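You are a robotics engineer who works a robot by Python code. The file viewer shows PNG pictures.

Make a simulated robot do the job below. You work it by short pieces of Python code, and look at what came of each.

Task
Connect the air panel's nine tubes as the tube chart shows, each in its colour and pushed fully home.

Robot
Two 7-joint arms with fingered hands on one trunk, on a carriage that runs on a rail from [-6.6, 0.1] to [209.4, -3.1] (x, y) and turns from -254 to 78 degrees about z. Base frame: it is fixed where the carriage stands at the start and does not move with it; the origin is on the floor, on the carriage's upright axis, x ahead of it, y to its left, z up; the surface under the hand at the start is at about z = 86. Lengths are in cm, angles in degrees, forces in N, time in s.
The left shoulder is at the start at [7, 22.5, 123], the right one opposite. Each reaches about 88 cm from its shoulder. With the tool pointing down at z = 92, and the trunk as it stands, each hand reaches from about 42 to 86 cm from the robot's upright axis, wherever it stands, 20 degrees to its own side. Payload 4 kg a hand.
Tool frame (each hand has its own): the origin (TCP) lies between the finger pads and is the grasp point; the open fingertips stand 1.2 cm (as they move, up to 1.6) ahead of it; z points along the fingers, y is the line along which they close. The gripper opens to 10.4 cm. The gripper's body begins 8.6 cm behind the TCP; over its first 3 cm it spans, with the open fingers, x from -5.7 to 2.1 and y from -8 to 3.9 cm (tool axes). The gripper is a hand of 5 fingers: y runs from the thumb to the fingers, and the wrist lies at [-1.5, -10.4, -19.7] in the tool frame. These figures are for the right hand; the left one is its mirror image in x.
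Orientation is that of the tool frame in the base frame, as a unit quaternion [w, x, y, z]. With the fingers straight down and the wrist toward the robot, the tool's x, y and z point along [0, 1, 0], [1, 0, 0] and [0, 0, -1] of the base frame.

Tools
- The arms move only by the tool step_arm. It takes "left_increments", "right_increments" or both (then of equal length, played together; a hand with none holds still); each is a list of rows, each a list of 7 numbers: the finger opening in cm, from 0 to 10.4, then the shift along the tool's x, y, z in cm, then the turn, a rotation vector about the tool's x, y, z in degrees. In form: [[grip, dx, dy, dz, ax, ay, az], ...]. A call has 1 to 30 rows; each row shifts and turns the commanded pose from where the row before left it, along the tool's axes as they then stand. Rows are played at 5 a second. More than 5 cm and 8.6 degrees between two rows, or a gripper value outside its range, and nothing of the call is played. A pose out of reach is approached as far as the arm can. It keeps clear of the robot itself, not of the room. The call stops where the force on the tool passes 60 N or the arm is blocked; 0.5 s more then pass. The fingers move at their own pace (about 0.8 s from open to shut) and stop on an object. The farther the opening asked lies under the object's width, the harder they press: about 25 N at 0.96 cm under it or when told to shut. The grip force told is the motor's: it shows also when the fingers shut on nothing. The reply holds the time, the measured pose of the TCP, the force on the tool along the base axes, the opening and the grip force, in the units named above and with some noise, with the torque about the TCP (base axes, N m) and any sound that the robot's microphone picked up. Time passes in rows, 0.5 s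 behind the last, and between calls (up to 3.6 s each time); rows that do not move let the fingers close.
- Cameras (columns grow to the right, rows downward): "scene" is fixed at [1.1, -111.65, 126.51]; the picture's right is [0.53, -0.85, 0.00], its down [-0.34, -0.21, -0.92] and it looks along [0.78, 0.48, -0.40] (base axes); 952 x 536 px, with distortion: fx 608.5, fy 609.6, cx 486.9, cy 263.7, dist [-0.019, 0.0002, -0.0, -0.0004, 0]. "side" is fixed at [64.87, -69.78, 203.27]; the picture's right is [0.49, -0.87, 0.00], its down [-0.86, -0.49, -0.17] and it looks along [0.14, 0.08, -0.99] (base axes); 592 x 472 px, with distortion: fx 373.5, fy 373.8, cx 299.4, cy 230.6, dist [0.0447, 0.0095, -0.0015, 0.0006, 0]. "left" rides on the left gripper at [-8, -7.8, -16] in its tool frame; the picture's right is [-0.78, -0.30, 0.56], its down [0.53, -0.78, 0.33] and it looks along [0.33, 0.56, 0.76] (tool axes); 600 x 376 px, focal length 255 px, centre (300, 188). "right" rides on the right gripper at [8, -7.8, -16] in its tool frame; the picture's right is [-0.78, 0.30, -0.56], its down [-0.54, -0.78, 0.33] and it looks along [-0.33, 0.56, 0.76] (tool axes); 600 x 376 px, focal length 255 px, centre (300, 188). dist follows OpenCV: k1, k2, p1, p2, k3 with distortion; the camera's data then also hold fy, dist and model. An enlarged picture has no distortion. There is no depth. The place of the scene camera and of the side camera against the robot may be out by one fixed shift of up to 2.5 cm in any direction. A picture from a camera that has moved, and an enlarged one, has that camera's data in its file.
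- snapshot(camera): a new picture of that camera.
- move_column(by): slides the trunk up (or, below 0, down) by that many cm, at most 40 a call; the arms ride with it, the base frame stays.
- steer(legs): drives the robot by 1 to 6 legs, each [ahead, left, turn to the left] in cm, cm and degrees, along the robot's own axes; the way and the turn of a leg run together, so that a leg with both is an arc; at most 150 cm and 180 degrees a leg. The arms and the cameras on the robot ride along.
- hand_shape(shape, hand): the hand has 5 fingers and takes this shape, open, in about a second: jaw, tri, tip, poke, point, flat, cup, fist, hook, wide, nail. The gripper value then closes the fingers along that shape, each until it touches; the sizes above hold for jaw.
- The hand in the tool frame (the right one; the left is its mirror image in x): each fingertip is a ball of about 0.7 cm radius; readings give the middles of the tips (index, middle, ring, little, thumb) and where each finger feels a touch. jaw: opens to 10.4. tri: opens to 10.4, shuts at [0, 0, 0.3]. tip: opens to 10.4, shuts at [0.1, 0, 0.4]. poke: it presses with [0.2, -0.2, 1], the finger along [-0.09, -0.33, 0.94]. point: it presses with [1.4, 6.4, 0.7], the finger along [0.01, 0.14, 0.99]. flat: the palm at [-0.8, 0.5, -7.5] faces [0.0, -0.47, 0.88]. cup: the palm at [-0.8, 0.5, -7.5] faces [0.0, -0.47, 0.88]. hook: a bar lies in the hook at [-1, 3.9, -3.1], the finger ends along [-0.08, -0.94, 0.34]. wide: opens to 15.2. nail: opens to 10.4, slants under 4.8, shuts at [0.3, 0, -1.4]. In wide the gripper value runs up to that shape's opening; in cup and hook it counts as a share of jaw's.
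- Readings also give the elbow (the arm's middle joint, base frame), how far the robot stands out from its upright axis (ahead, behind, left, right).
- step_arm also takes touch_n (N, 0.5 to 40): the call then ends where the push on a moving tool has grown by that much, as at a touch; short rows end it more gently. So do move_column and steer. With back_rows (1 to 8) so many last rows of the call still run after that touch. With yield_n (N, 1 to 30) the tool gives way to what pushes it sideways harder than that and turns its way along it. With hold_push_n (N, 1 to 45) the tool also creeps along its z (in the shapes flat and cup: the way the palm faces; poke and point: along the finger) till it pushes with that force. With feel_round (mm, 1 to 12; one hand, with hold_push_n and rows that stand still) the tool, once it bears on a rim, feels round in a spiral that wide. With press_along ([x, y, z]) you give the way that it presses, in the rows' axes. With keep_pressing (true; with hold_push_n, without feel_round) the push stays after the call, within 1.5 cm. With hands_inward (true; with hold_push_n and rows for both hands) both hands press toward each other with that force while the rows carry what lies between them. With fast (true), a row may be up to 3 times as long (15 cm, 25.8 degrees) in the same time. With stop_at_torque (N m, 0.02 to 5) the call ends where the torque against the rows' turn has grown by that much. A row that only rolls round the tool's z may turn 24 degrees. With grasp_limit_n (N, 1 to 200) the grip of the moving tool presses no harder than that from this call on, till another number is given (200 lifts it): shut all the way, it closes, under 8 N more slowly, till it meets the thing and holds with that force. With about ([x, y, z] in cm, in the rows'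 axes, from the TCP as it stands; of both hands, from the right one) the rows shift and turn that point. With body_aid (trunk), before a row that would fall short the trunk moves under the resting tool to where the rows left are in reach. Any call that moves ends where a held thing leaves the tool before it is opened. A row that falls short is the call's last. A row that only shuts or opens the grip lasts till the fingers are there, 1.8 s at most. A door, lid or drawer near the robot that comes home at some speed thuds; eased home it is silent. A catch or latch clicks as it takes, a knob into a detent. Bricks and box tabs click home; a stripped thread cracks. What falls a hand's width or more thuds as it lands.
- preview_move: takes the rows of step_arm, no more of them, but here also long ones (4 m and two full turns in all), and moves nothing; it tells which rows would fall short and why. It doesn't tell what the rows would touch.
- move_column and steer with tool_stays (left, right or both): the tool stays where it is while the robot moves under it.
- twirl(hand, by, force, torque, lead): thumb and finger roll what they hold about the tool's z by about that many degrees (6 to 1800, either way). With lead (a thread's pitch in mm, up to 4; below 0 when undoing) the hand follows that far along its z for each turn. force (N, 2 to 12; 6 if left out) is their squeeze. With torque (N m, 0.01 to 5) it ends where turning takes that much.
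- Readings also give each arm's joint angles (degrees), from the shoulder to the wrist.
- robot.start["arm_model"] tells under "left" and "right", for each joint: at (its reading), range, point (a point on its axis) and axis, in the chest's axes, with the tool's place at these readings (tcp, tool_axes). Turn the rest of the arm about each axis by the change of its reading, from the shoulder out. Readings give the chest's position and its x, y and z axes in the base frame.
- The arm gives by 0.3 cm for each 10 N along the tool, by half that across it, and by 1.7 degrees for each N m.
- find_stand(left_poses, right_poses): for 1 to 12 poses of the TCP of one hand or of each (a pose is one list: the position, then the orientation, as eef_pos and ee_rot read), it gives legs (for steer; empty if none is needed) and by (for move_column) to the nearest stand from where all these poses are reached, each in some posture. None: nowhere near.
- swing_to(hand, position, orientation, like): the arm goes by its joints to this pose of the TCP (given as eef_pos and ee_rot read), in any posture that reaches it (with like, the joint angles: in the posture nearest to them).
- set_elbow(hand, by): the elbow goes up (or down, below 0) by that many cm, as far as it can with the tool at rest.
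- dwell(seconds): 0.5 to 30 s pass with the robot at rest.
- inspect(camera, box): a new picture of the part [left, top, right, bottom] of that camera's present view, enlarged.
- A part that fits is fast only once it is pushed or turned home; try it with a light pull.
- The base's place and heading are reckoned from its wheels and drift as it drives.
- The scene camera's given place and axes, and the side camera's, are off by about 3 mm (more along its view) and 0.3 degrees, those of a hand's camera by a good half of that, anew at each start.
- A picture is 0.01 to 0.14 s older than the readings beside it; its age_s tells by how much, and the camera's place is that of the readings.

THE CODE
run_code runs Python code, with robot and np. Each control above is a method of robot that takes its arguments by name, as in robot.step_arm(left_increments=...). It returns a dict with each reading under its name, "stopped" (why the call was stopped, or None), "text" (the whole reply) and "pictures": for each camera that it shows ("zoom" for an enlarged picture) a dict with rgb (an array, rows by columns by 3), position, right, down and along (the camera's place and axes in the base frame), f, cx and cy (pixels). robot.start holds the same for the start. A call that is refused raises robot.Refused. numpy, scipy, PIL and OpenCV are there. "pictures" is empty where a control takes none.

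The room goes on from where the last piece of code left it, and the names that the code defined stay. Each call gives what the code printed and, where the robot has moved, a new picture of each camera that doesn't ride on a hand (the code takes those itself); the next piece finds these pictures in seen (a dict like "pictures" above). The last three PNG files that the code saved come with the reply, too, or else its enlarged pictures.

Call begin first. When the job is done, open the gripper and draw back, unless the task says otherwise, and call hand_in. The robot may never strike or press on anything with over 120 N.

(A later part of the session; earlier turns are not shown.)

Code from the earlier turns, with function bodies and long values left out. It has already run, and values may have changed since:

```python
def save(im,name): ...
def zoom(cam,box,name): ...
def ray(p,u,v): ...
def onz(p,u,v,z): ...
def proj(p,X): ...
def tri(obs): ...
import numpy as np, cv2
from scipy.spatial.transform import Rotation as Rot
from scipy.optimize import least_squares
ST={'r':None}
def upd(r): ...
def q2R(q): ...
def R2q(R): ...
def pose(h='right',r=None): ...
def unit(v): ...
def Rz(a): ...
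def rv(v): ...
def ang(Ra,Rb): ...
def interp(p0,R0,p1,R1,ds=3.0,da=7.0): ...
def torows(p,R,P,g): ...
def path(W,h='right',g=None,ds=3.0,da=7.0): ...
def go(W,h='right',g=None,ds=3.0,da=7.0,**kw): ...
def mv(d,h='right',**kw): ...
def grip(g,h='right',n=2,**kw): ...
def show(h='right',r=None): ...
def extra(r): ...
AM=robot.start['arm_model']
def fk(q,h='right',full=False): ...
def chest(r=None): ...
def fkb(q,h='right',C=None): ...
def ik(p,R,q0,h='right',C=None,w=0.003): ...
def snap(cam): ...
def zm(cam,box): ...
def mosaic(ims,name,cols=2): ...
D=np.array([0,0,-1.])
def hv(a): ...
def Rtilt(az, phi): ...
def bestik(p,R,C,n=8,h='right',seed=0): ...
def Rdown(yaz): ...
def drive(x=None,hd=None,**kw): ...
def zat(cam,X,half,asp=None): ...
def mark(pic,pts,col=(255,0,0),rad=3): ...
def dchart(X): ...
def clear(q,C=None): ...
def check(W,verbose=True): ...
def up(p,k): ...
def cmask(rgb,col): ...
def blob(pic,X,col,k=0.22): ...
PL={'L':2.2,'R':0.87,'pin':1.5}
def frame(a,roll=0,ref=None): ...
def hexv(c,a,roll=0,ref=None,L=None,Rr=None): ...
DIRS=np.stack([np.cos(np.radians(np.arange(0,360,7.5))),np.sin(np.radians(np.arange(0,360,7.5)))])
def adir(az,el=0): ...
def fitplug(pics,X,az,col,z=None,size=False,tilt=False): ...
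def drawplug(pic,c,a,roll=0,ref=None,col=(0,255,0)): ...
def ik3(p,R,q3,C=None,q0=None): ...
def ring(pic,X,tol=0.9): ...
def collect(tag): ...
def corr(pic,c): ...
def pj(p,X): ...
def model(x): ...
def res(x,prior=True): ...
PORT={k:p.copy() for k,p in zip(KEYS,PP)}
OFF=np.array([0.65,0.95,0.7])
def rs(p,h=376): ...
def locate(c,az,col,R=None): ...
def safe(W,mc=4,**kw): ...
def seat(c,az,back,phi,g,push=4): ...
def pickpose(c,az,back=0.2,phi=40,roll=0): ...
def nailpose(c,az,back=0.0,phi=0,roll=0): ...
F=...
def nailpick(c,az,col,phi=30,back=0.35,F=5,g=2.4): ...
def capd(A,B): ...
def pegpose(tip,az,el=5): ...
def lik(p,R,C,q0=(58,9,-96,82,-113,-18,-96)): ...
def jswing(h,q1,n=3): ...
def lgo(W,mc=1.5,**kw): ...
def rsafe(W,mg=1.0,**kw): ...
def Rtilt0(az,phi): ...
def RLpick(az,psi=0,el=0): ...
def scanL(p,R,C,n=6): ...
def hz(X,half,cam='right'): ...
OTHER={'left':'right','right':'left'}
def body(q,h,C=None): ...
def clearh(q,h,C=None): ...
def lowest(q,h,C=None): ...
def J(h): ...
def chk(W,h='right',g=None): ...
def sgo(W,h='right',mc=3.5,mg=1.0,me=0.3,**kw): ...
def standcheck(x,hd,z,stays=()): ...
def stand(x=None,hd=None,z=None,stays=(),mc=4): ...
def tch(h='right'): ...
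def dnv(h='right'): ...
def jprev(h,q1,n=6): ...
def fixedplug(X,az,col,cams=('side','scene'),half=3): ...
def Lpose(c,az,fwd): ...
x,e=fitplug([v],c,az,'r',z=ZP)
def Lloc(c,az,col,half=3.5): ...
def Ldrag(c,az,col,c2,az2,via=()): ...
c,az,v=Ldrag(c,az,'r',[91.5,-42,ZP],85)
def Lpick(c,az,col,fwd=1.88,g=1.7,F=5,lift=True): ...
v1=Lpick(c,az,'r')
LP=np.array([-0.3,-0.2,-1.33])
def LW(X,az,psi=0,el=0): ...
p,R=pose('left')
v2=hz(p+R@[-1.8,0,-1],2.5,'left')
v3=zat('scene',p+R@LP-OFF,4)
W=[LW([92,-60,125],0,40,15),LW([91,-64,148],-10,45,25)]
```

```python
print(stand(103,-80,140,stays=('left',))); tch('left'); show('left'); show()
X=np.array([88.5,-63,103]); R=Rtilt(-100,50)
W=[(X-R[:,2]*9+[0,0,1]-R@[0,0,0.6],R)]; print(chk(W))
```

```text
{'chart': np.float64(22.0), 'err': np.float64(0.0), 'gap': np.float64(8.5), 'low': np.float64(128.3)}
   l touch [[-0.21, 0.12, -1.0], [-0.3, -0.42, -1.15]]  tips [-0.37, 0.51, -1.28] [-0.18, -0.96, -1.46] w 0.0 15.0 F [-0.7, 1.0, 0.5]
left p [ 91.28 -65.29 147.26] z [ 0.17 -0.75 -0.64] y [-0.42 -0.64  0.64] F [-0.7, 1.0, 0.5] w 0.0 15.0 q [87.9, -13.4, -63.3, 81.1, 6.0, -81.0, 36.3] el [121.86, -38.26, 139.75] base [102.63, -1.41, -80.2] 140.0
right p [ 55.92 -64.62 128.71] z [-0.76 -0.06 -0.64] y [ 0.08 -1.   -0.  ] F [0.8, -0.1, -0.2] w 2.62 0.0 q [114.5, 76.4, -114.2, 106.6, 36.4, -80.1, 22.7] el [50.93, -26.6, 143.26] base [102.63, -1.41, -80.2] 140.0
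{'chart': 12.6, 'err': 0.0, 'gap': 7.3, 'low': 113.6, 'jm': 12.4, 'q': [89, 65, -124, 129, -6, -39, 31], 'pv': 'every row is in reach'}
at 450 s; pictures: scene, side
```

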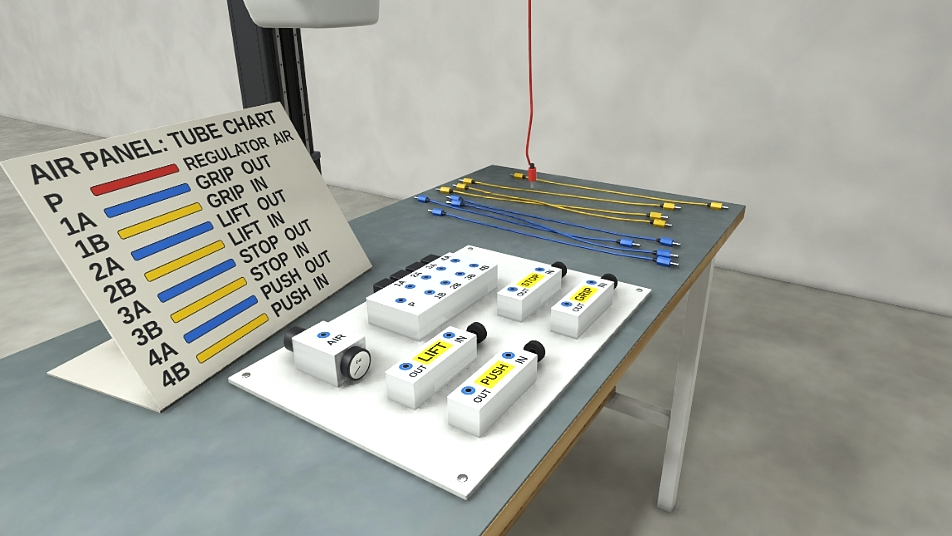

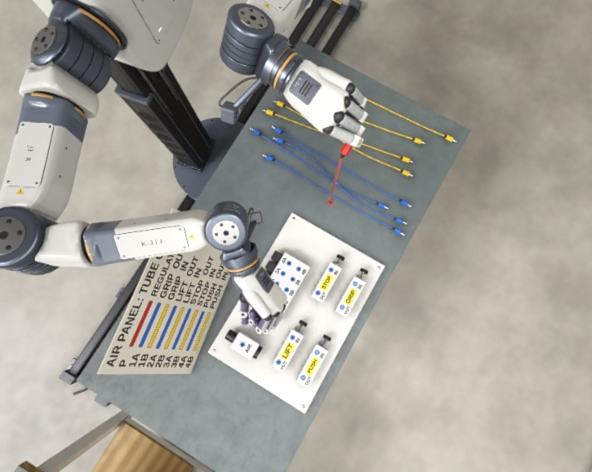

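```python
sgo([([68,-62,116],Rtilt(-130,50))]+W); show()
def cen(pic,X,col):
    b=blob(pic,X,col); return None if b is None else (b[0].mean(0),b[1])
ims=[]
for i in range(8):
    r=upd(robot.dwell(seconds=0.5 if i<7 else 10)); s_=zat('scene',X-OFF,6); o=cen(s_,X-OFF,'r'); print(r['time'],o and o[0]/o[1])
for i in range(4):
    r=upd(robot.dwell(seconds=0.5)); s_=zat('scene',X-OFF,6); o=cen(s_,X-OFF,'r'); print(r['time'],o and o[0]/o[1])
mosaic([rs(s_),hz(X,5)],'a')
```

```text
right p [ 89.58 -55.56 110.22] z [-0.13 -0.76 -0.64] y [ 0.98 -0.17 -0.  ] F [-1.0, -0.6, -0.1] w 2.62 0.1 q [85.1, 66.1, -119.9, 128.7, -5.6, -39.1, 28.8] el [53.89, -32.22, 138.4] base [102.63, -1.4, -80.2] 140.59
457.8 [7.7  9.07]
458.4 [15.66  9.26]
459.0 [7.25 8.98]
459.6 [16.03  9.55]
460.1 [7.27 8.65]
460.7 [15.45  9.76]
461.3 [8.24 8.45]
471.4 [7.78 9.01]
471.9 [15.36  9.69]
472.5 [7.72 8.57]
473.1 [15.25  9.8 ]
473.7 [7.94 8.29]
at 474 s; pictures: scene, side, a.png
```

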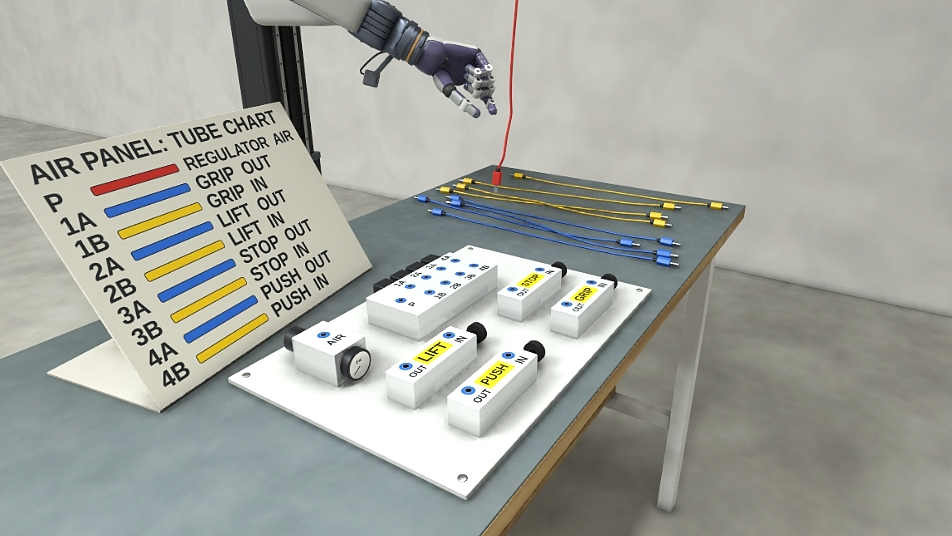

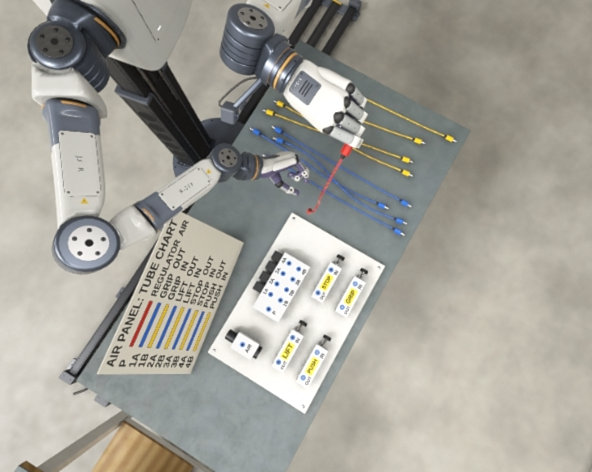

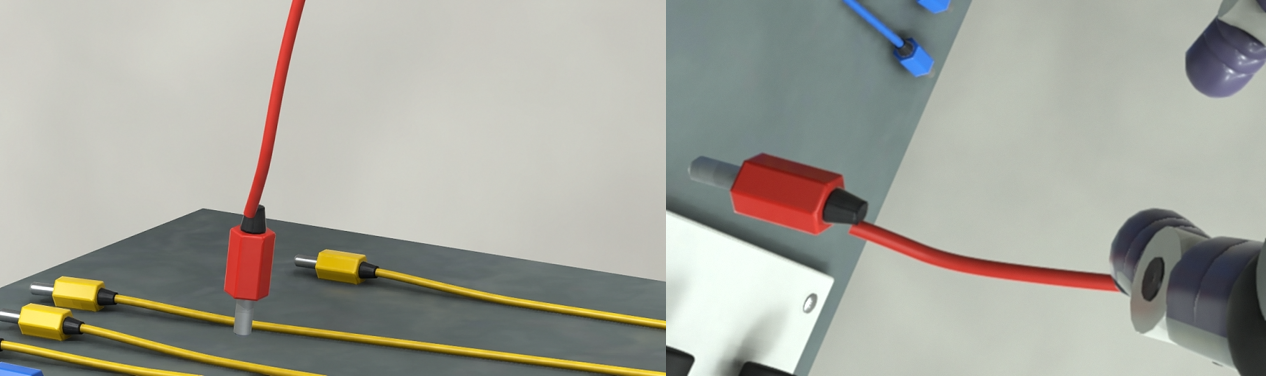

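```python
def swing(X,col,n=5,half=4):
    U=[]
    for i in range(n):
        upd(robot.dwell(seconds=0.5+0.0*i if i%2 else 0.8)); s_=zat('scene',np.array(X)-OFF,half); o=cen(s_,np.array(X)-OFF,col)
        if o: U.append(o[0]/o[1])
    U=np.array(U); print('swing',U.max(0)-U.min(0)); return s_
p,R=pose('left'); sgo([(p+[1.5,0,-13.5],R)],'left',ds=0.8,mg=0.5); ims=[]
Xl=np.array([90,-63,89.])
for i in range(3):
    mv([0,0,-0.8],'left',ds=0.3); ims.append(rs(swing(Xl,'r',3),260))
mosaic(ims,'a',3); show('left')
```

```text
swing [0.13 0.03]
swing [0.05 0.11]
swing [0.01 0.  ]
left p [ 92.66 -65.11 131.48] z [ 0.17 -0.75 -0.64] y [-0.42 -0.64  0.64] F [0.22, 0.15, -0.07] w 0.0 14.9 q [87.8, -5.1, -92.2, 88.6, 4.8, -77.3, 65.1] el [126.69, -38.65, 139.22] base [102.63, -1.4, -80.2] 140.66
at 491 s; pictures: scene, side, a.png
```

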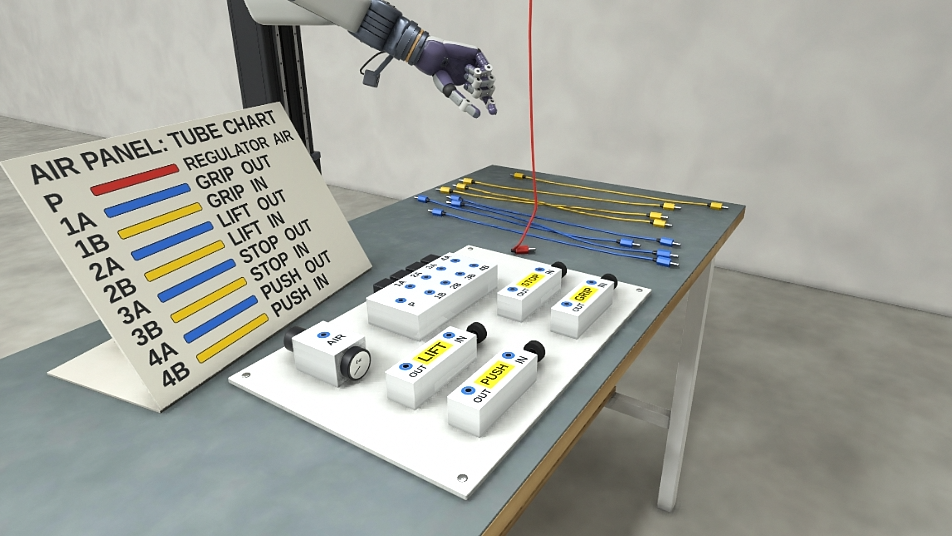

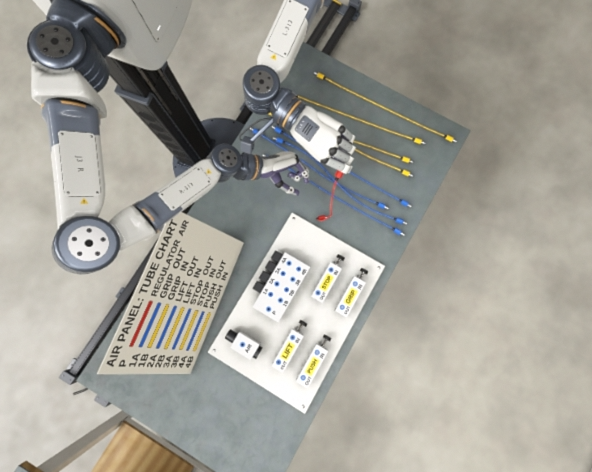

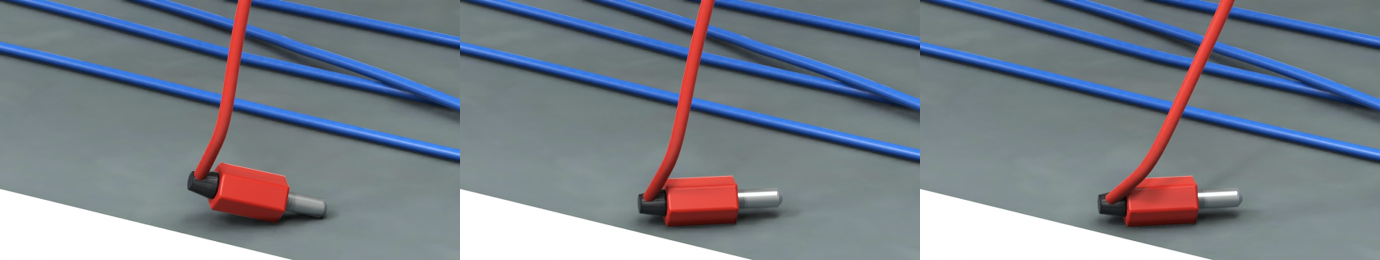

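```python
mv([0,0,8],'left',ds=0.2); mv([0,0,4],'left',ds=0.3)
Xl=np.array([90,-63.5,98.]); ims=[]
for i in range(3):
    ims.append(rs(swing(Xl,'r',5),260)); upd(robot.dwell(seconds=4))
mosaic(ims,'a',3); show('left'); tch('left')
```

```text
swing [0.34 0.14]
swing [0.05 0.04]
swing [0.06 0.08]
left p [ 92.37 -65.25 143.34] z [ 0.17 -0.75 -0.64] y [-0.42 -0.64  0.64] F [-0.12, 0.08, -0.32] w 0.0 15.1 q [100.8, -5.7, -85.1, 86.0, 19.0, -77.0, 58.3] el [126.08, -37.98, 146.98] base [102.63, -1.4, -80.2] 140.58
   l touch [[-0.32, 0.0, -0.86], [-0.31, -0.39, -1.08]]  tips [-0.44, 0.39, -1.41] [-0.3, -0.89, -1.49] w 0.0 15.1 F [-0.12, 0.08, -0.32]
at 525 s; pictures: scene, side, a.png
```

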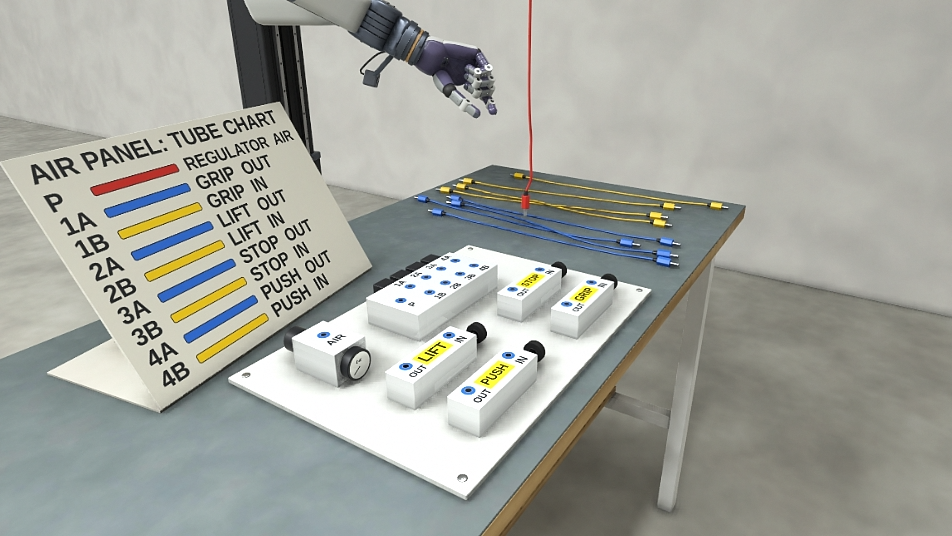

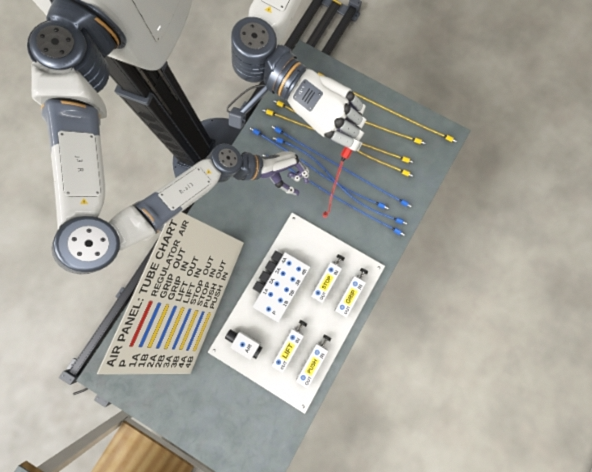

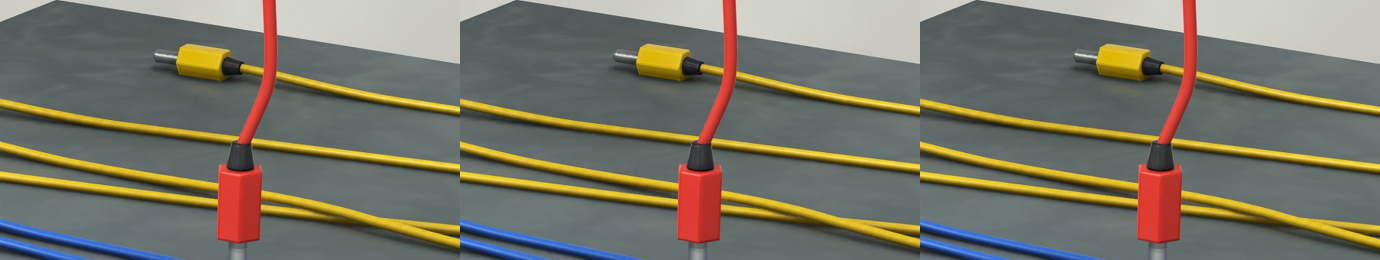

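```python
def hexF(c,F):
    # F columns: e1 (toward a corner), e2, axis a (toward the pin)
    t=np.radians(np.arange(6)*60); ring_=PL['R']*(np.outer(np.cos(t),F[:,0])+np.outer(np.sin(t),F[:,1]))
    return np.vstack([c-F[:,2]*PL['L']/2+ring_,c+F[:,2]*PL['L']/2+ring_])
def mkF(a,ref):
    a=unit(a); e1=unit(ref-(ref@a)*a); return np.stack([e1,np.cross(a,e1),a],1)
def fit6(pics,X,F0,col,wa=0.02,rolls=(0,15,30,45),wp=0.0,occl=False):
    use=[(p,b) for p,b in ((p,blob(p,X,col)) for p in pics) if b is not None]
    if not use: raise RuntimeError('plug not seen')
    sup=[((b[0]@DIRS).max(0)+0.5,b[1]) for p,b in use]
    def FF(x): return F0@rv([x[3],x[4],0])@rv([0,0,x[5]])
    def f(x):
        V=hexF(x[:3],FF(x)); e=np.concatenate([((pjs(p,V)@DIRS).max(0)-s)/k for (p,b),(s,k) in zip(use,sup)])
        if occl: e=np.where(e>0,0.04*np.tanh(e/0.04),e)
        return np.r_[e,wa*x[3:5],wp*(x[:3]-X)]
    out=[]
    for r0 in rolls:
        s=least_squares(f,np.r_[X,0,0,r0],x_scale=[.1,.1,.1,3,3,5]); s=least_squares(f,s.x,loss='soft_l1',f_scale=0.02,x_scale=[.1,.1,.1,3,3,5]); out.append(s)
    s=min(out,key=lambda s:s.cost); return s.x[:3],FF(s.x),float(np.sqrt(np.mean(s.fun[:-5]**2))),[(round(o.x[5]%60),round(o.cost,4)) for o in out]
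def pjs(p,V):
    X=np.atleast_2d(V)-p['position']; d=X@p['along']; return np.stack([p['cx']+p['f']*(X@p['right'])/d,p['cy']+p['f']*(X@p['down'])/d],1)
def draw6(pic,c,F,col=(0,255,0)):
    im=pic['rgb'].copy(); V=hexF(c,F); uv=np.round(pjs(pic,V)*16).astype(int); L=lambda i,j:cv2.line(im,tuple(map(int,uv[i])),tuple(map(int,uv[j])),col,1,cv2.LINE_AA,4)
    for i in range(6):
        j=(i+1)%6; n=(V[i]+V[j]+V[i+6]+V[j+6])/4-c
        if n@(pic['position']-c-n)>0: L(i,j); L(i+6,j+6); L(i,i+6); L(j,j+6)
    t=np.radians(np.arange(0,360,20)); P=np.array([c+F[:,2]*s+r_*(np.cos(u)*F[:,0]+np.sin(u)*F[:,1]) for s,r_ in((PL['L']/2,.29),(PL['L']/2+PL['pin']-.13,.29),(PL['L']/2+PL['pin'],.18)) for u in t])
    cv2.polylines(im,[np.round(cv2.convexHull(pjs(pic,P).astype(np.float32))*16).astype(np.int32)],True,col,1,cv2.LINE_AA,4)
    q=dict(pic); q['rgb']=im; return q
def azof(v): return float(np.degrees(np.arctan2(v[1],v[0])))
s1=zat('scene',Xl-OFF,4); s2=zat('side',Xl-OFF,4); u1=cen(s1,Xl-OFF,'r')[0]
o,d=ray(s1,*u1); ph=pose('left'); top=ph[0]+ph[1]@(LP+[-3.8,0,0.3]); t=((top-OFF-o)[:2]@d[:2])/(d[:2]@d[:2]); X=o+d*t+OFF; print(top,X)
def viewpose(X,az,back=6,th=50):
    R=Rtilt(az,th); return (X-hv(az)*back+[0,0,1.0]-R@[0,0,0.6],R)
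sgo([viewpose(X,-65,7)]); va=hz(X,2.8)
sgo([viewpose(X,-100,8),viewpose(X,-125,7)]); vb=hz(X,2.8)
F0=mkF(D,np.array([1.,0,0]))
for pics in ([va],[vb],[va,vb]):
    c,F,e,alt=fit6(pics,X,F0,'r'); print(c,F[:,2],'corner az',round(azof(F[:,0])%60,1),round(e,3),alt)
mosaic([draw6(va,c,F),draw6(vb,c,F)],'a'); show()
```

```text
[ 88.62 -63.7  142.13] [ 89.03 -64.47  96.14]
miss 0.3 0.4
NOT SAFE right {'chart': 1.6, 'err': 0.0, 'gap': 21.7, 'low': 100.7, 'jm': 32.7, 'q': [40, 42, -83, 107, -16, -64, 28], 'pv': 'every row is in reach'}
Traceback (most recent call last):
  File "code65", line 36, in <module>
    sgo([viewpose(X,-100,8),viewpose(X,-125,7)]); vb=hz(X,2.8)
    ~~~^^^^^^^^^^^^^^^^^^^^^^^^^^^^^^^^^^^^^^^^^
RuntimeError: unsafe path
at 527 s; pictures: scene, side, 651_zoom.png, 652_zoom.png, 655_zoom.png
```

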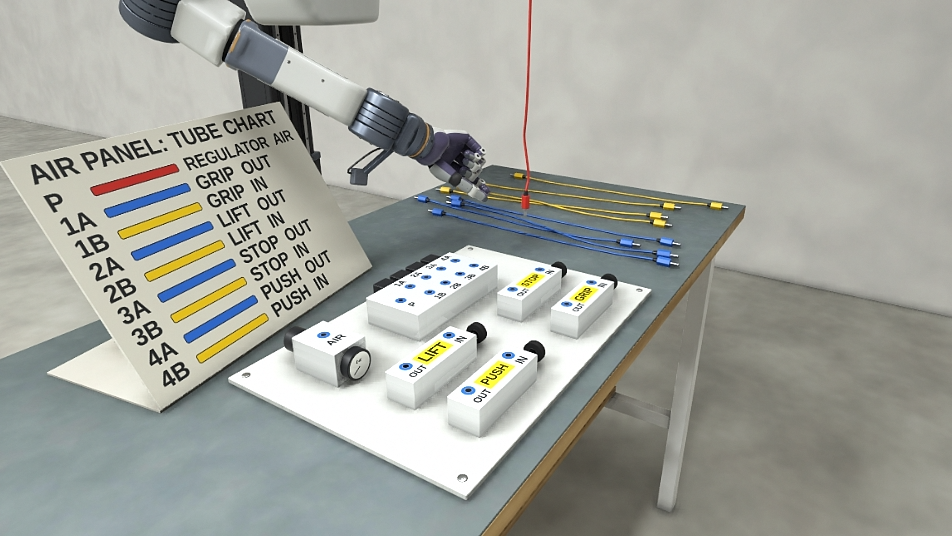

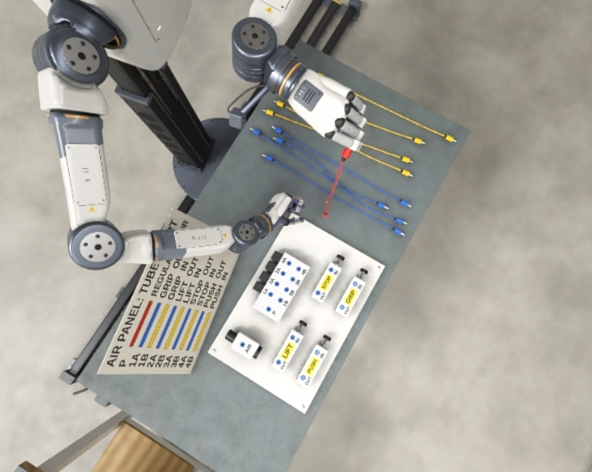

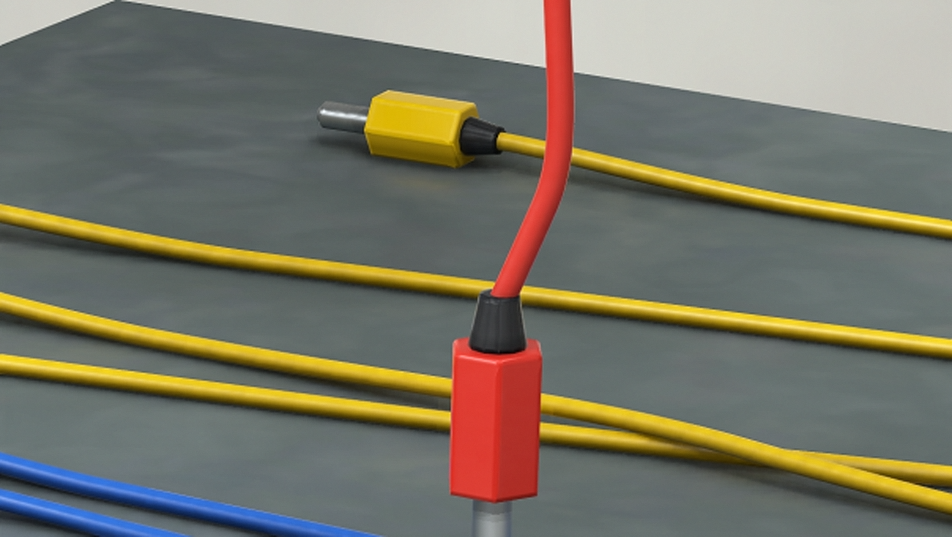

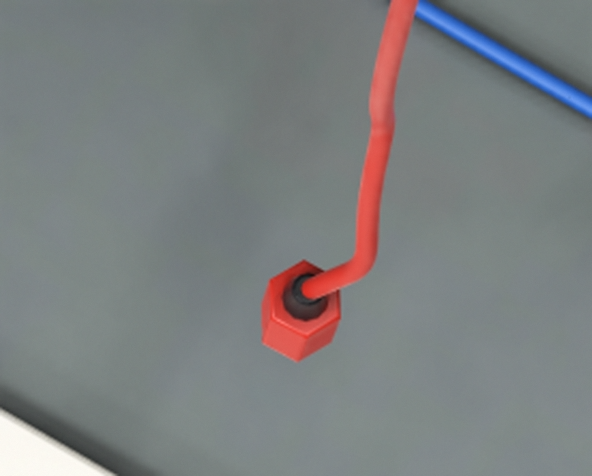

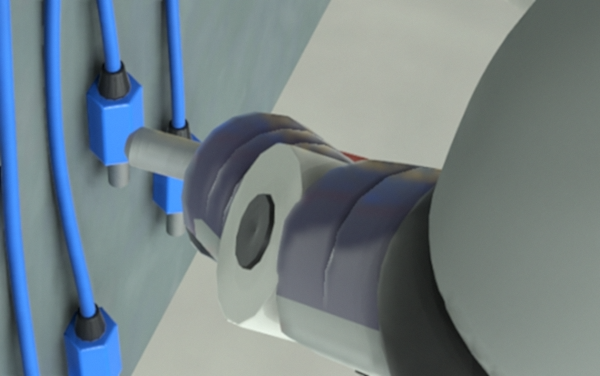

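```python
def elbow(h,dz=-2):
    want=ST['r']['chest position'][2]+dz-ST['r'][h+'_elbow'][2]
    if abs(want)>1: upd(robot.set_elbow(hand=h,by=float(want)))
show(); elbow('right',-2); show()
def viewpose(X,az,back=6,th=50):
    R=Rtilt(az,th); return (X-R[:,2]*back+[0,0,0.5]-R@[0,0,0.6],R)
sgo([viewpose(X,-65,7)]); va=hz(X,2.8)
sgo([viewpose(X,-100,8),viewpose(X,-125,7)]); vb=hz(X,2.8)
F0=mkF(D,np.array([1.,0,0]))
for pics in ([va],[vb],[va,vb]):
    c,F,e,alt=fit6(pics,X,F0,'r'); print(c,F[:,2],'corner az',round(azof(F[:,0])%60,1),round(e,3),alt)
cf,Ff,e,alt=fit6([zat('scene',X-OFF,3),zat('side',X-OFF,3)],X-OFF,F0,'r'); print('fixed',cf,c-cf,Ff[:,2],round(azof(Ff[:,0])%60,1),e,alt)
mosaic([draw6(va,c,F),draw6(vb,c,F)],'a'); show()
```

```text
right p [ 85.81 -57.89  97.29] z [ 0.33 -0.69 -0.64] y [0.9  0.43 0.  ] F [0.0, 0.5, -0.2] w 2.62 0.1 q [39.7, 64.3, -76.4, 91.8, -31.5, 24.5, 19.4] el [54.11, -27.78, 128.07] base [102.63, -1.4, -80.2] 140.58
right p [ 85.93 -57.85  97.41] z [ 0.32 -0.69 -0.64] y [ 0.91  0.42 -0.  ] F [0.3, 0.1, -0.4] w 2.62 0.1 q [87.0, 54.1, -145.2, 91.4, 50.5, 29.6, -42.7] el [58.33, -37.18, 138.08] base [102.63, -1.4, -80.2] 140.99
NOT SAFE right {'chart': -2.8, 'err': 0.0, 'gap': 19.9, 'low': 104.9, 'jm': 10.4, 'q': [21, 38, -50, 112, -11, -62, 1], 'pv': 'every row is in reach'}
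Traceback (most recent call last):
  File "code66", line 8, in <module>
    sgo([viewpose(X,-100,8),viewpose(X,-125,7)]); vb=hz(X,2.8)
    ~~~^^^^^^^^^^^^^^^^^^^^^^^^^^^^^^^^^^^^^^^^^
RuntimeError: unsafe path
at 530 s; pictures: scene, side, 661_zoom.png
```

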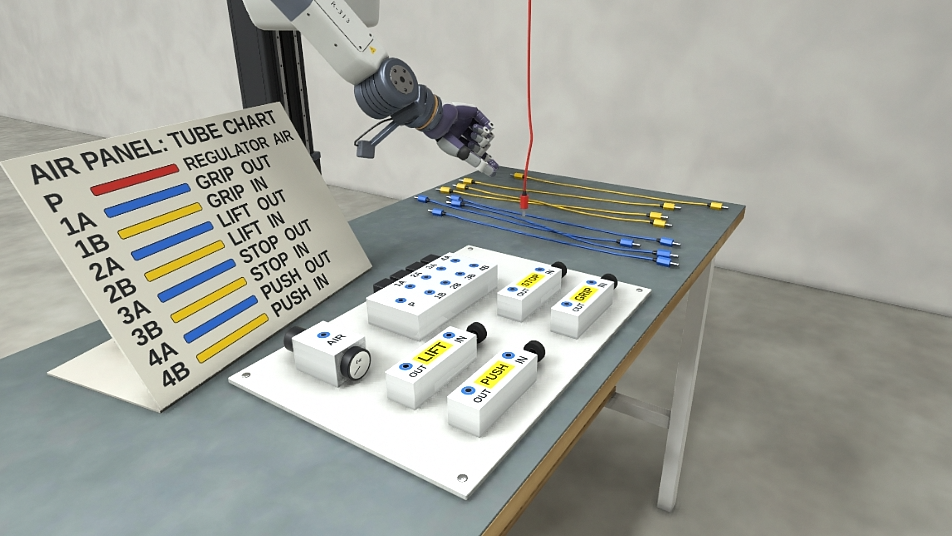

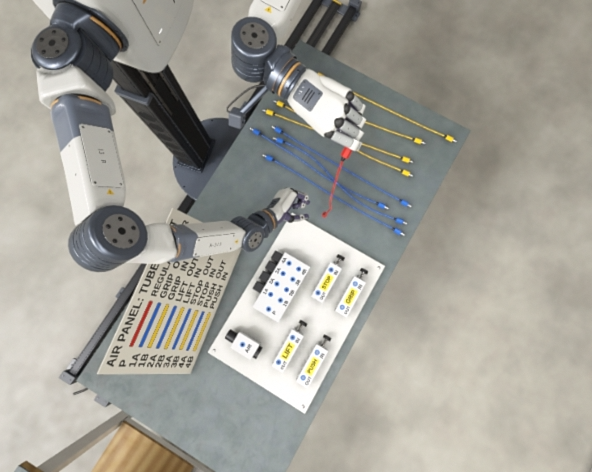

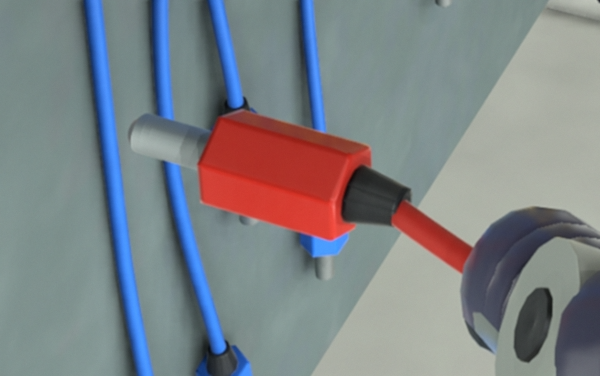

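```python
lib4=r'''
def ikel(p,R,h,ez,C=None,seeds=None,neg=True):
    rg=np.array(AM[h]['range']); q0=J(h); out=[]
    seeds=seeds or ([q0,[60,70,-95,100,0,-50,50],[40,90,-70,100,0,-60,80],[60,20,-70,90,10,-70,60],[10,30,-20,100,-10,-100,90]])
    def f(q):
        P,T,pts=fkb(q,h,C); return np.r_[P-p,0.3*Rot.from_matrix(T.T@R).as_rotvec(degrees=True),0.05*(pts[3][2]-ez)]
    for s in seeds:
        o=least_squares(f,np.clip(np.array(s,float),rg[:,0]+5.1,rg[:,1]-5.1),bounds=(rg[:,0]+5,rg[:,1]-5),max_nfev=60)
        e=np.linalg.norm(o.fun[:6])
        if e<0.1 and (o.x[5]<0 or not neg) and o.x[2]<10: out.append((np.abs(o.x-q0).max()+40*abs(o.fun[6]),o.x))
    return min(out,key=lambda t:t[0])[1] if out else None
def jchk(h,q1,avoid=()):
    q0=J(h); BO=body(J(OTHER[h]),OTHER[h]); o=dict(chart=99,gap=99,low=999,tcp=999,avoid=99)
    for t in np.linspace(0,1,13):
        q=q0+(q1-q0)*t; B=body(q,h); P=fkb(q,h)[0]
        o['chart']=min(o['chart'],clearh(q,h)); o['gap']=min(o['gap'],capd(B,BO)[0]); o['low']=min(o['low'],lowest(q,h)); o['tcp']=min(o['tcp'],P[2])
        if avoid: o['avoid']=min(o['avoid'],capd(B+[(P,P,2.0)],avoid)[0])
    return {k:round(float(v),1) for k,v in o.items()}
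def goq(p,R,h='right',dz=-4,avoid=(),zmin=95,n=1):
    q=ikel(np.array(p,float),R,h,ST['r']['chest position'][2]+dz)
    if q is None: raise RuntimeError('no posture')
    o=jchk(h,q,avoid)
    if o['chart']<4 or o['gap']<1.5 or o['low']<90 or o['tcp']<zmin or o['avoid']<0.3: print('SWING NOT SAFE',o,q); raise RuntimeError('unsafe swing')
    n=max(n,int(np.ceil(np.abs(q-J(h)).max()/45)))
    return jswing(h,q,n)
'''
open('lib4.py','w').write(lib4); exec(lib4)
def tubecaps(X): return [(X+[0,0,-2.5],X+[0,0,20],0.7),(X+[0,0,20],X+[0,0,42],0.7)]
goq(*viewpose(X,-125,7.5),avoid=tubecaps(X)); show(); vb=hz(X,2.8)
F0=mkF(D,np.array([1.,0,0]))
for pics in ([va],[vb],[va,vb]):
    c,F,e,alt=fit6(pics,X,F0,'r'); print(c,F[:,2],'corner az',round(azof(F[:,0])%60,1),round(e,3),alt)
cf,Ff,e,alt=fit6([zat('scene',X-OFF,3),zat('side',X-OFF,3)],X-OFF,F0,'r'); print('fixed',cf,c-cf,Ff[:,2],round(azof(Ff[:,0])%60,1),e,alt)
mosaic([draw6(va,c,F),draw6(vb,c,F)],'a'); show()
```

```text
right p [ 92.65 -59.53 101.06] z [-0.44 -0.63 -0.64] y [ 0.82 -0.57  0.  ] F [0.0, 0.4, -0.7] w 2.62 0.0 q [80.5, 39.5, -125.0, 113.3, -2.4, -69.5, 54.3] el [65.92, -42.0, 133.22] base [102.63, -1.4, -80.2] 138.89
[ 88.95 -64.22  95.95] [ 0.02 -0.   -1.  ] corner az 28.5 0.014 [(2, np.float64(0.0151)), (31, np.float64(0.0033)), (31, np.float64(0.0033)), (31, np.float64(0.0033))]
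[ 89.18 -64.41  96.05] [-0.   -0.01 -1.  ] corner az 29.9 0.01 [(7, np.float64(0.0138)), (30, np.float64(0.002)), (30, np.float64(0.002)), (30, np.float64(0.002))]
[ 89.14 -64.47  95.94] [-0.01  0.01 -1.  ] corner az 31.0 0.068 [(5, np.float64(0.0866)), (29, np.float64(0.0848)), (29, np.float64(0.0848)), (29, np.float64(0.0848))]
fixed [ 88.66 -65.25  95.37] [0.48 0.79 0.57] [ 0.16  0.07 -0.98] 32.2 0.07859608694853472 [(40, np.float64(0.096)), (27, np.float64(0.0951)), (29, np.float64(0.0952)), (40, np.float64(0.0961))]
right p [ 92.65 -59.53 101.06] z [-0.44 -0.63 -0.64] y [ 0.82 -0.57  0.  ] F [0.0, 0.4, -0.7] w 2.62 0.0 q [80.5, 39.5, -125.0, 113.3, -2.4, -69.5, 54.3] el [65.92, -42.0, 133.22] base [102.63, -1.4, -80.2] 138.89
at 535 s; pictures: scene, side, a.png
```

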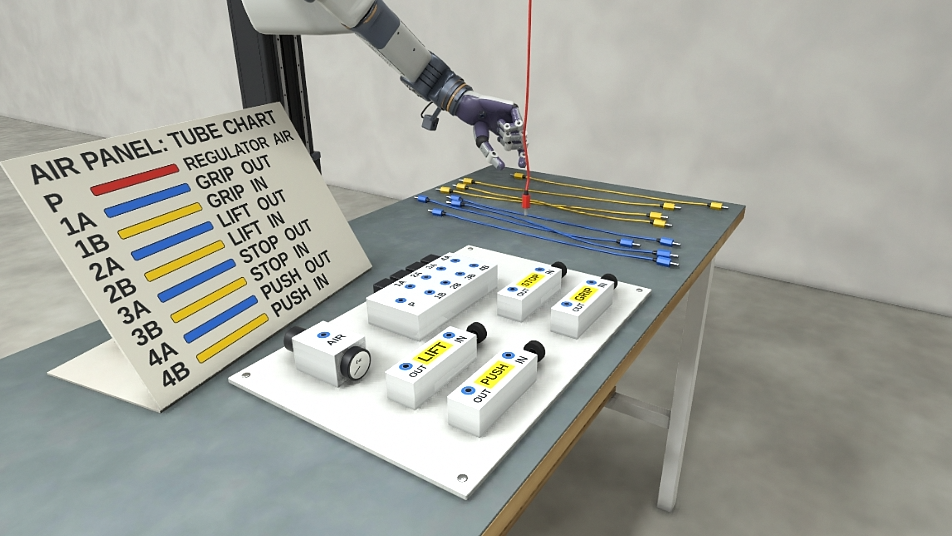

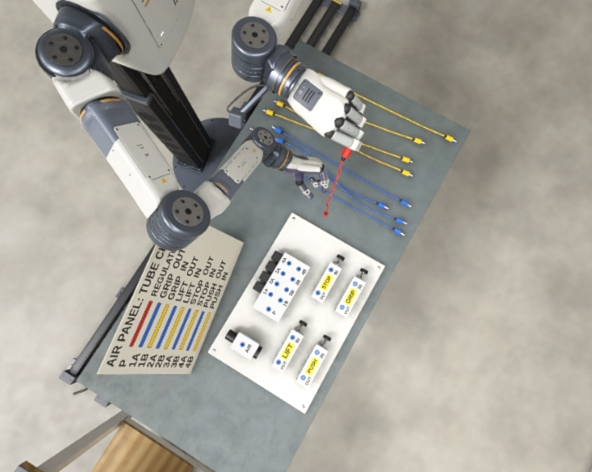

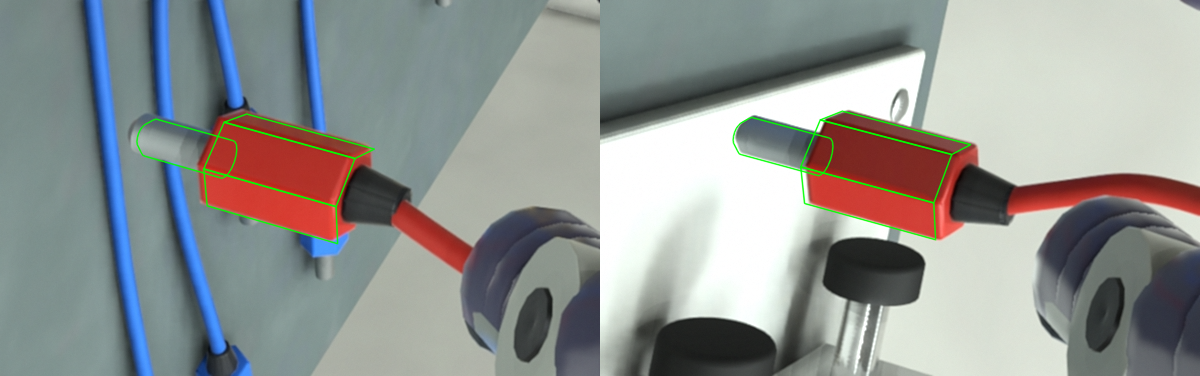

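```python
TH=50; GP=np.array([0.02,0,0.33])
def gpose(c,az,up=0.25,th=TH):
    R=Rtilt(az,th); return c+[0,0,up]-R@GP,R
c,F,e,alt=fit6([vb],X,F0,'r'); az=-101
p,R=gpose(c,az); sgo([(p-R[:,2]*6.5,R)],ds=1.5,da=4); sgo([(p-R[:,2]*2.6,R)],ds=1); upd(robot.dwell(seconds=0.5))
v=hz(c,2.3); c2,F,e,alt=fit6([v],c,F0,'r'); print(c,c2,F[:,2],round(azof(F[:,0])%60,1),e); show()
p,R=gpose(c2,az); sgo([(p,R)],ds=0.6); upd(robot.dwell(seconds=0.5))
v2=hz(c,2.3); c3,F3,e,alt=fit6([v2],c2,F0,'r'); p,R=pose(); print('in tool',R.T@(c3-p),'axis',R.T@F3[:,2],e)
s1=zat('scene',c-OFF+[0,0,1.5],4)
mosaic([draw6(v,c2,F),draw6(v2,c3,F3),rs(s1)],'a',3)
```

```text
[ 89.18 -64.41  96.05] [ 88.95 -64.2   96.03] [ 0.01 -0.02 -1.  ] 29.5 0.03334789217073903
right p [ 89.68 -62.2   98.09] z [-0.14 -0.75 -0.64] y [ 0.98 -0.19  0.  ] F [-0.39, 0.19, -0.03] w 2.62 0.0 q [73.3, 52.3, -120.6, 103.1, -26.9, -32.4, 51.8] el [59.32, -36.96, 132.5] base [102.63, -1.4, -80.2] 139.89
in tool [ 0.24 -0.11  0.48] axis [0.76 0.01 0.65] 0.008150345748424508
at 540 s; pictures: scene, side, a.png
```

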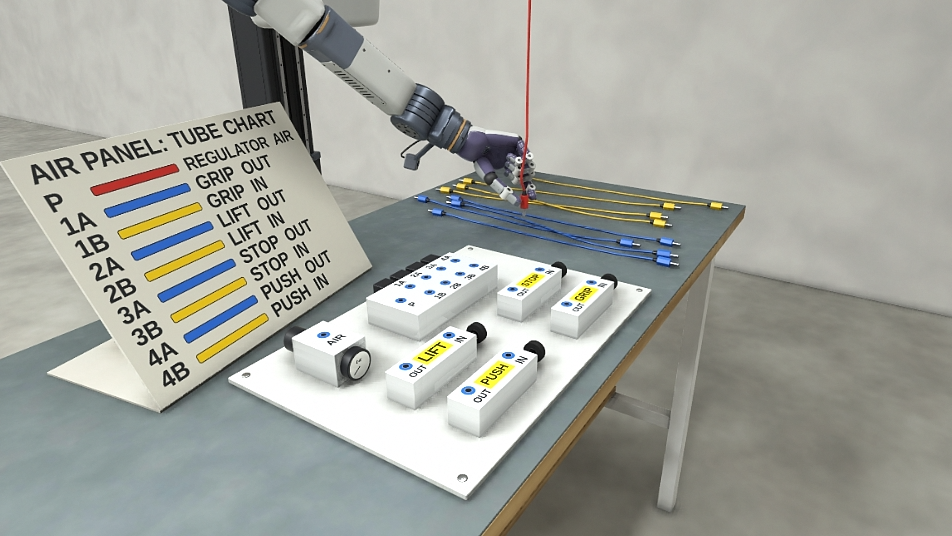

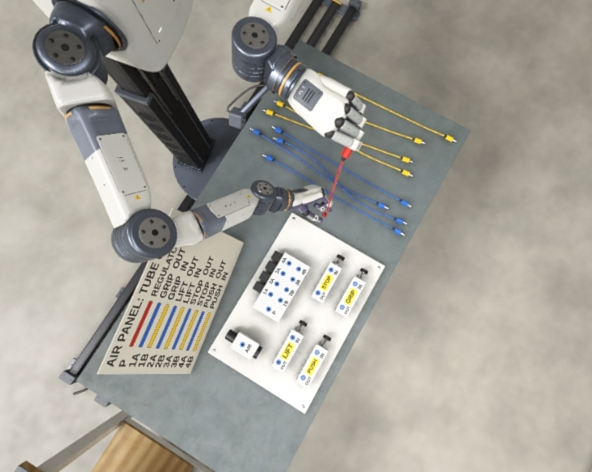

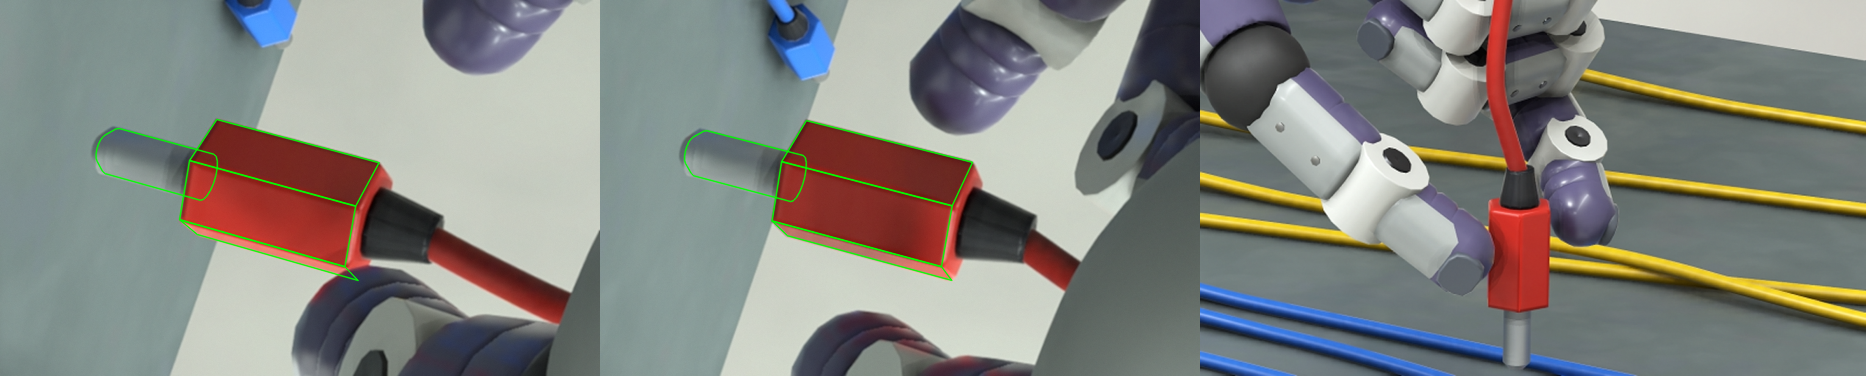

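```python
grip(1.7,n=2); grip(0,n=5,grasp_limit_n=4); tch()
for F_ in (10,18,25): grip(0,n=3,grasp_limit_n=F_); tch()
mv([0,0,1.5],ds=0.8); upd(robot.dwell(seconds=4)); tch(); tch('left')
p,R=pose(); c=p+R@[0.21,0,0.49]; v2=hz(c+[0,0,-0.6],2.3); s1=zat('scene',c-OFF+[0,0,1.5],4)
c3,F3,e,alt=fit6([v2],c,mkF(D,R[:,1]),'r',occl=True,rolls=(30,),wa=0.002); print('in tool',R.T@(c3-p),'axis',R.T@F3[:,2],e,alt)
mosaic([draw6(v2,c3,F3),rs(s1)],'a',3)
```

```text
r touch [[0.14, 0.74, 0.3], [0.1, -0.65, 0.16]]  tips [0.09, 1.25, 0.31] [-0.03, -1.28, 0.16] w 1.65 4.6 F [-0.04, 0.0, 0.14]
   r touch [[0.15, 0.72, 0.29], [0.15, -0.67, 0.13]]  tips [0.09, 1.04, 0.23] [0.08, -1.23, 0.2] w 1.61 9.3 F [0.06, -0.17, 0.16]
   r touch [[0.11, 0.71, 0.29], [-0.01, -0.65, 0.15]]  tips [0.09, 1.04, 0.23] [-0.06, -1.11, 0.19] w 1.27 18.1 F [-0.06, 0.15, -0.01]
   r touch [[0.04, 0.68, 0.3], [0.11, -0.62, 0.2]]  tips [0.21, 1.11, 0.4] [0.05, -0.98, 0.16] w 1.14 25.3 F [-0.02, -0.08, 0.28]
   r touch [[0.11, 0.73, 0.33], [0.03, -0.62, 0.24]]  tips [0.21, 1.11, 0.4] [0.03, -0.94, 0.16] w 1.14 24.9 F [-0.01, -0.22, -0.23]
   l touch [[-0.29, 0.0, -0.92], [-0.28, -0.43, -1.04]]  tips [-0.44, 0.39, -1.41] [-0.3, -0.89, -1.49] w 0.0 15.0 F [-0.14, -0.03, -0.06]
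in tool [ 0.39 -0.19  0.51] axis [ 0.75 -0.05  0.66] 0.022529208485292614 [(29, np.float64(0.0075))]
at 550 s; pictures: scene, side, a.png
```

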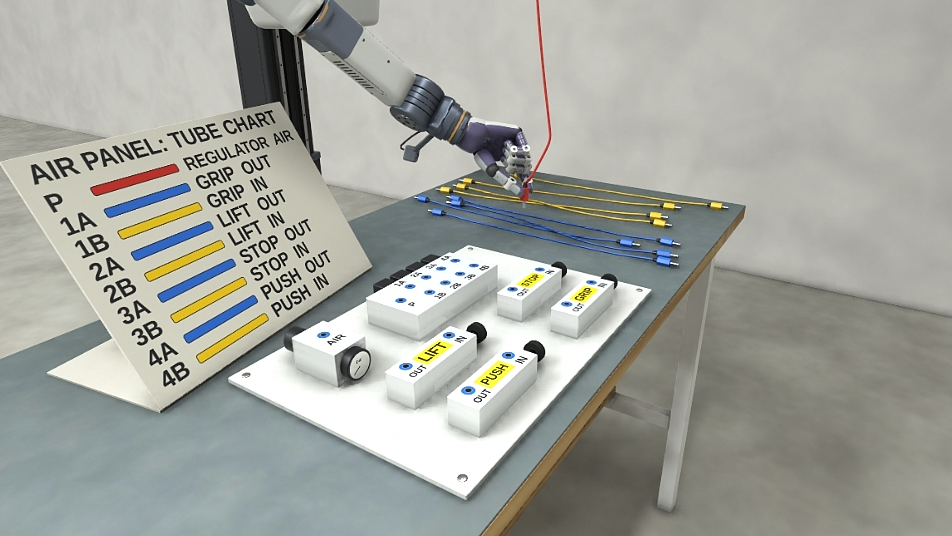

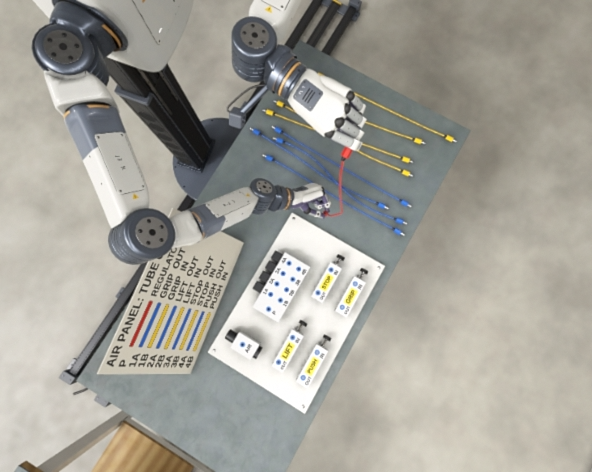

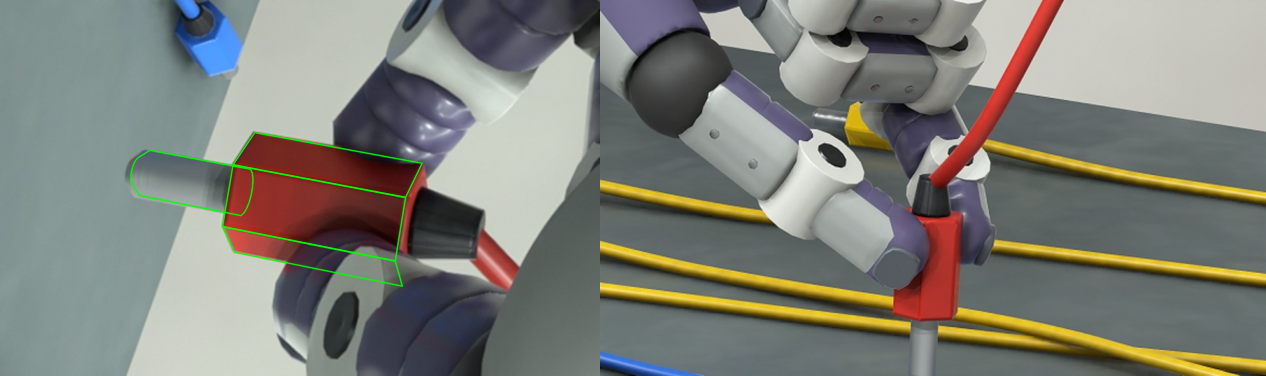

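```python
CT=np.array([0.24,0.03,0.48])    # plug centre in the right tool frame
def ipose(Xc,az,th=TH):
    R=Rtilt(az,th); return np.array(Xc,float)-R@CT,R
sgo([LW([94,-68,131],-10,45,10)],'left',ds=2)
W=[ipose([80,-64,102],-135),ipose([68,-64,102],-170)]; print(chk(W)); sgo(W,ds=2,da=5); show()
sgo([LW([87,-68,122],-10,45,10)],'left',ds=2)
W=[ipose(PORT['P']+[0,0,2.53+2.5],180)]; print(chk(W)); sgo(W,ds=2,da=5); show(); tch(); tch('left')
v=hz(PORT['P']+[0,0,2],3.5); s1=zat('scene',PORT['P']-OFF+[0,0,2.5],4.5)
mosaic([v,rs(s1)],'a')
```

```text
{'chart': 10.1, 'err': 0.0, 'gap': 10.4, 'low': 102.4, 'jm': 24.8, 'q': [77, 55, -115, 100, 14, -78, 59], 'pv': 'every row is in reach'}
right p [ 68.14 -63.99 102.48] z [-0.76 -0.14 -0.64] y [ 0.18 -0.98 -0.  ] F [-0.3, 0.0, -0.6] w 1.07 24.5 q [76.2, 55.1, -114.6, 99.3, 13.0, -78.0, 58.7] el [57.97, -36.68, 134.47] base [102.63, -1.4, -80.2] 140.23
NOT SAFE left {'chart': 23.4, 'err': 0.0, 'gap': -0.1, 'low': 121.9, 'jm': 9.2, 'q': [78, -14, -97, 68, -5, -65, 85], 'pv': 'every row is in reach'}
Traceback (most recent call last):
  File "code70", line 6, in <module>
    sgo([LW([87,-68,122],-10,45,10)],'left',ds=2)
    ~~~^^^^^^^^^^^^^^^^^^^^^^^^^^^^^^^^^^^^^^^^^^
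RuntimeError: unsafe path
at 557 s; pictures: scene, side
```

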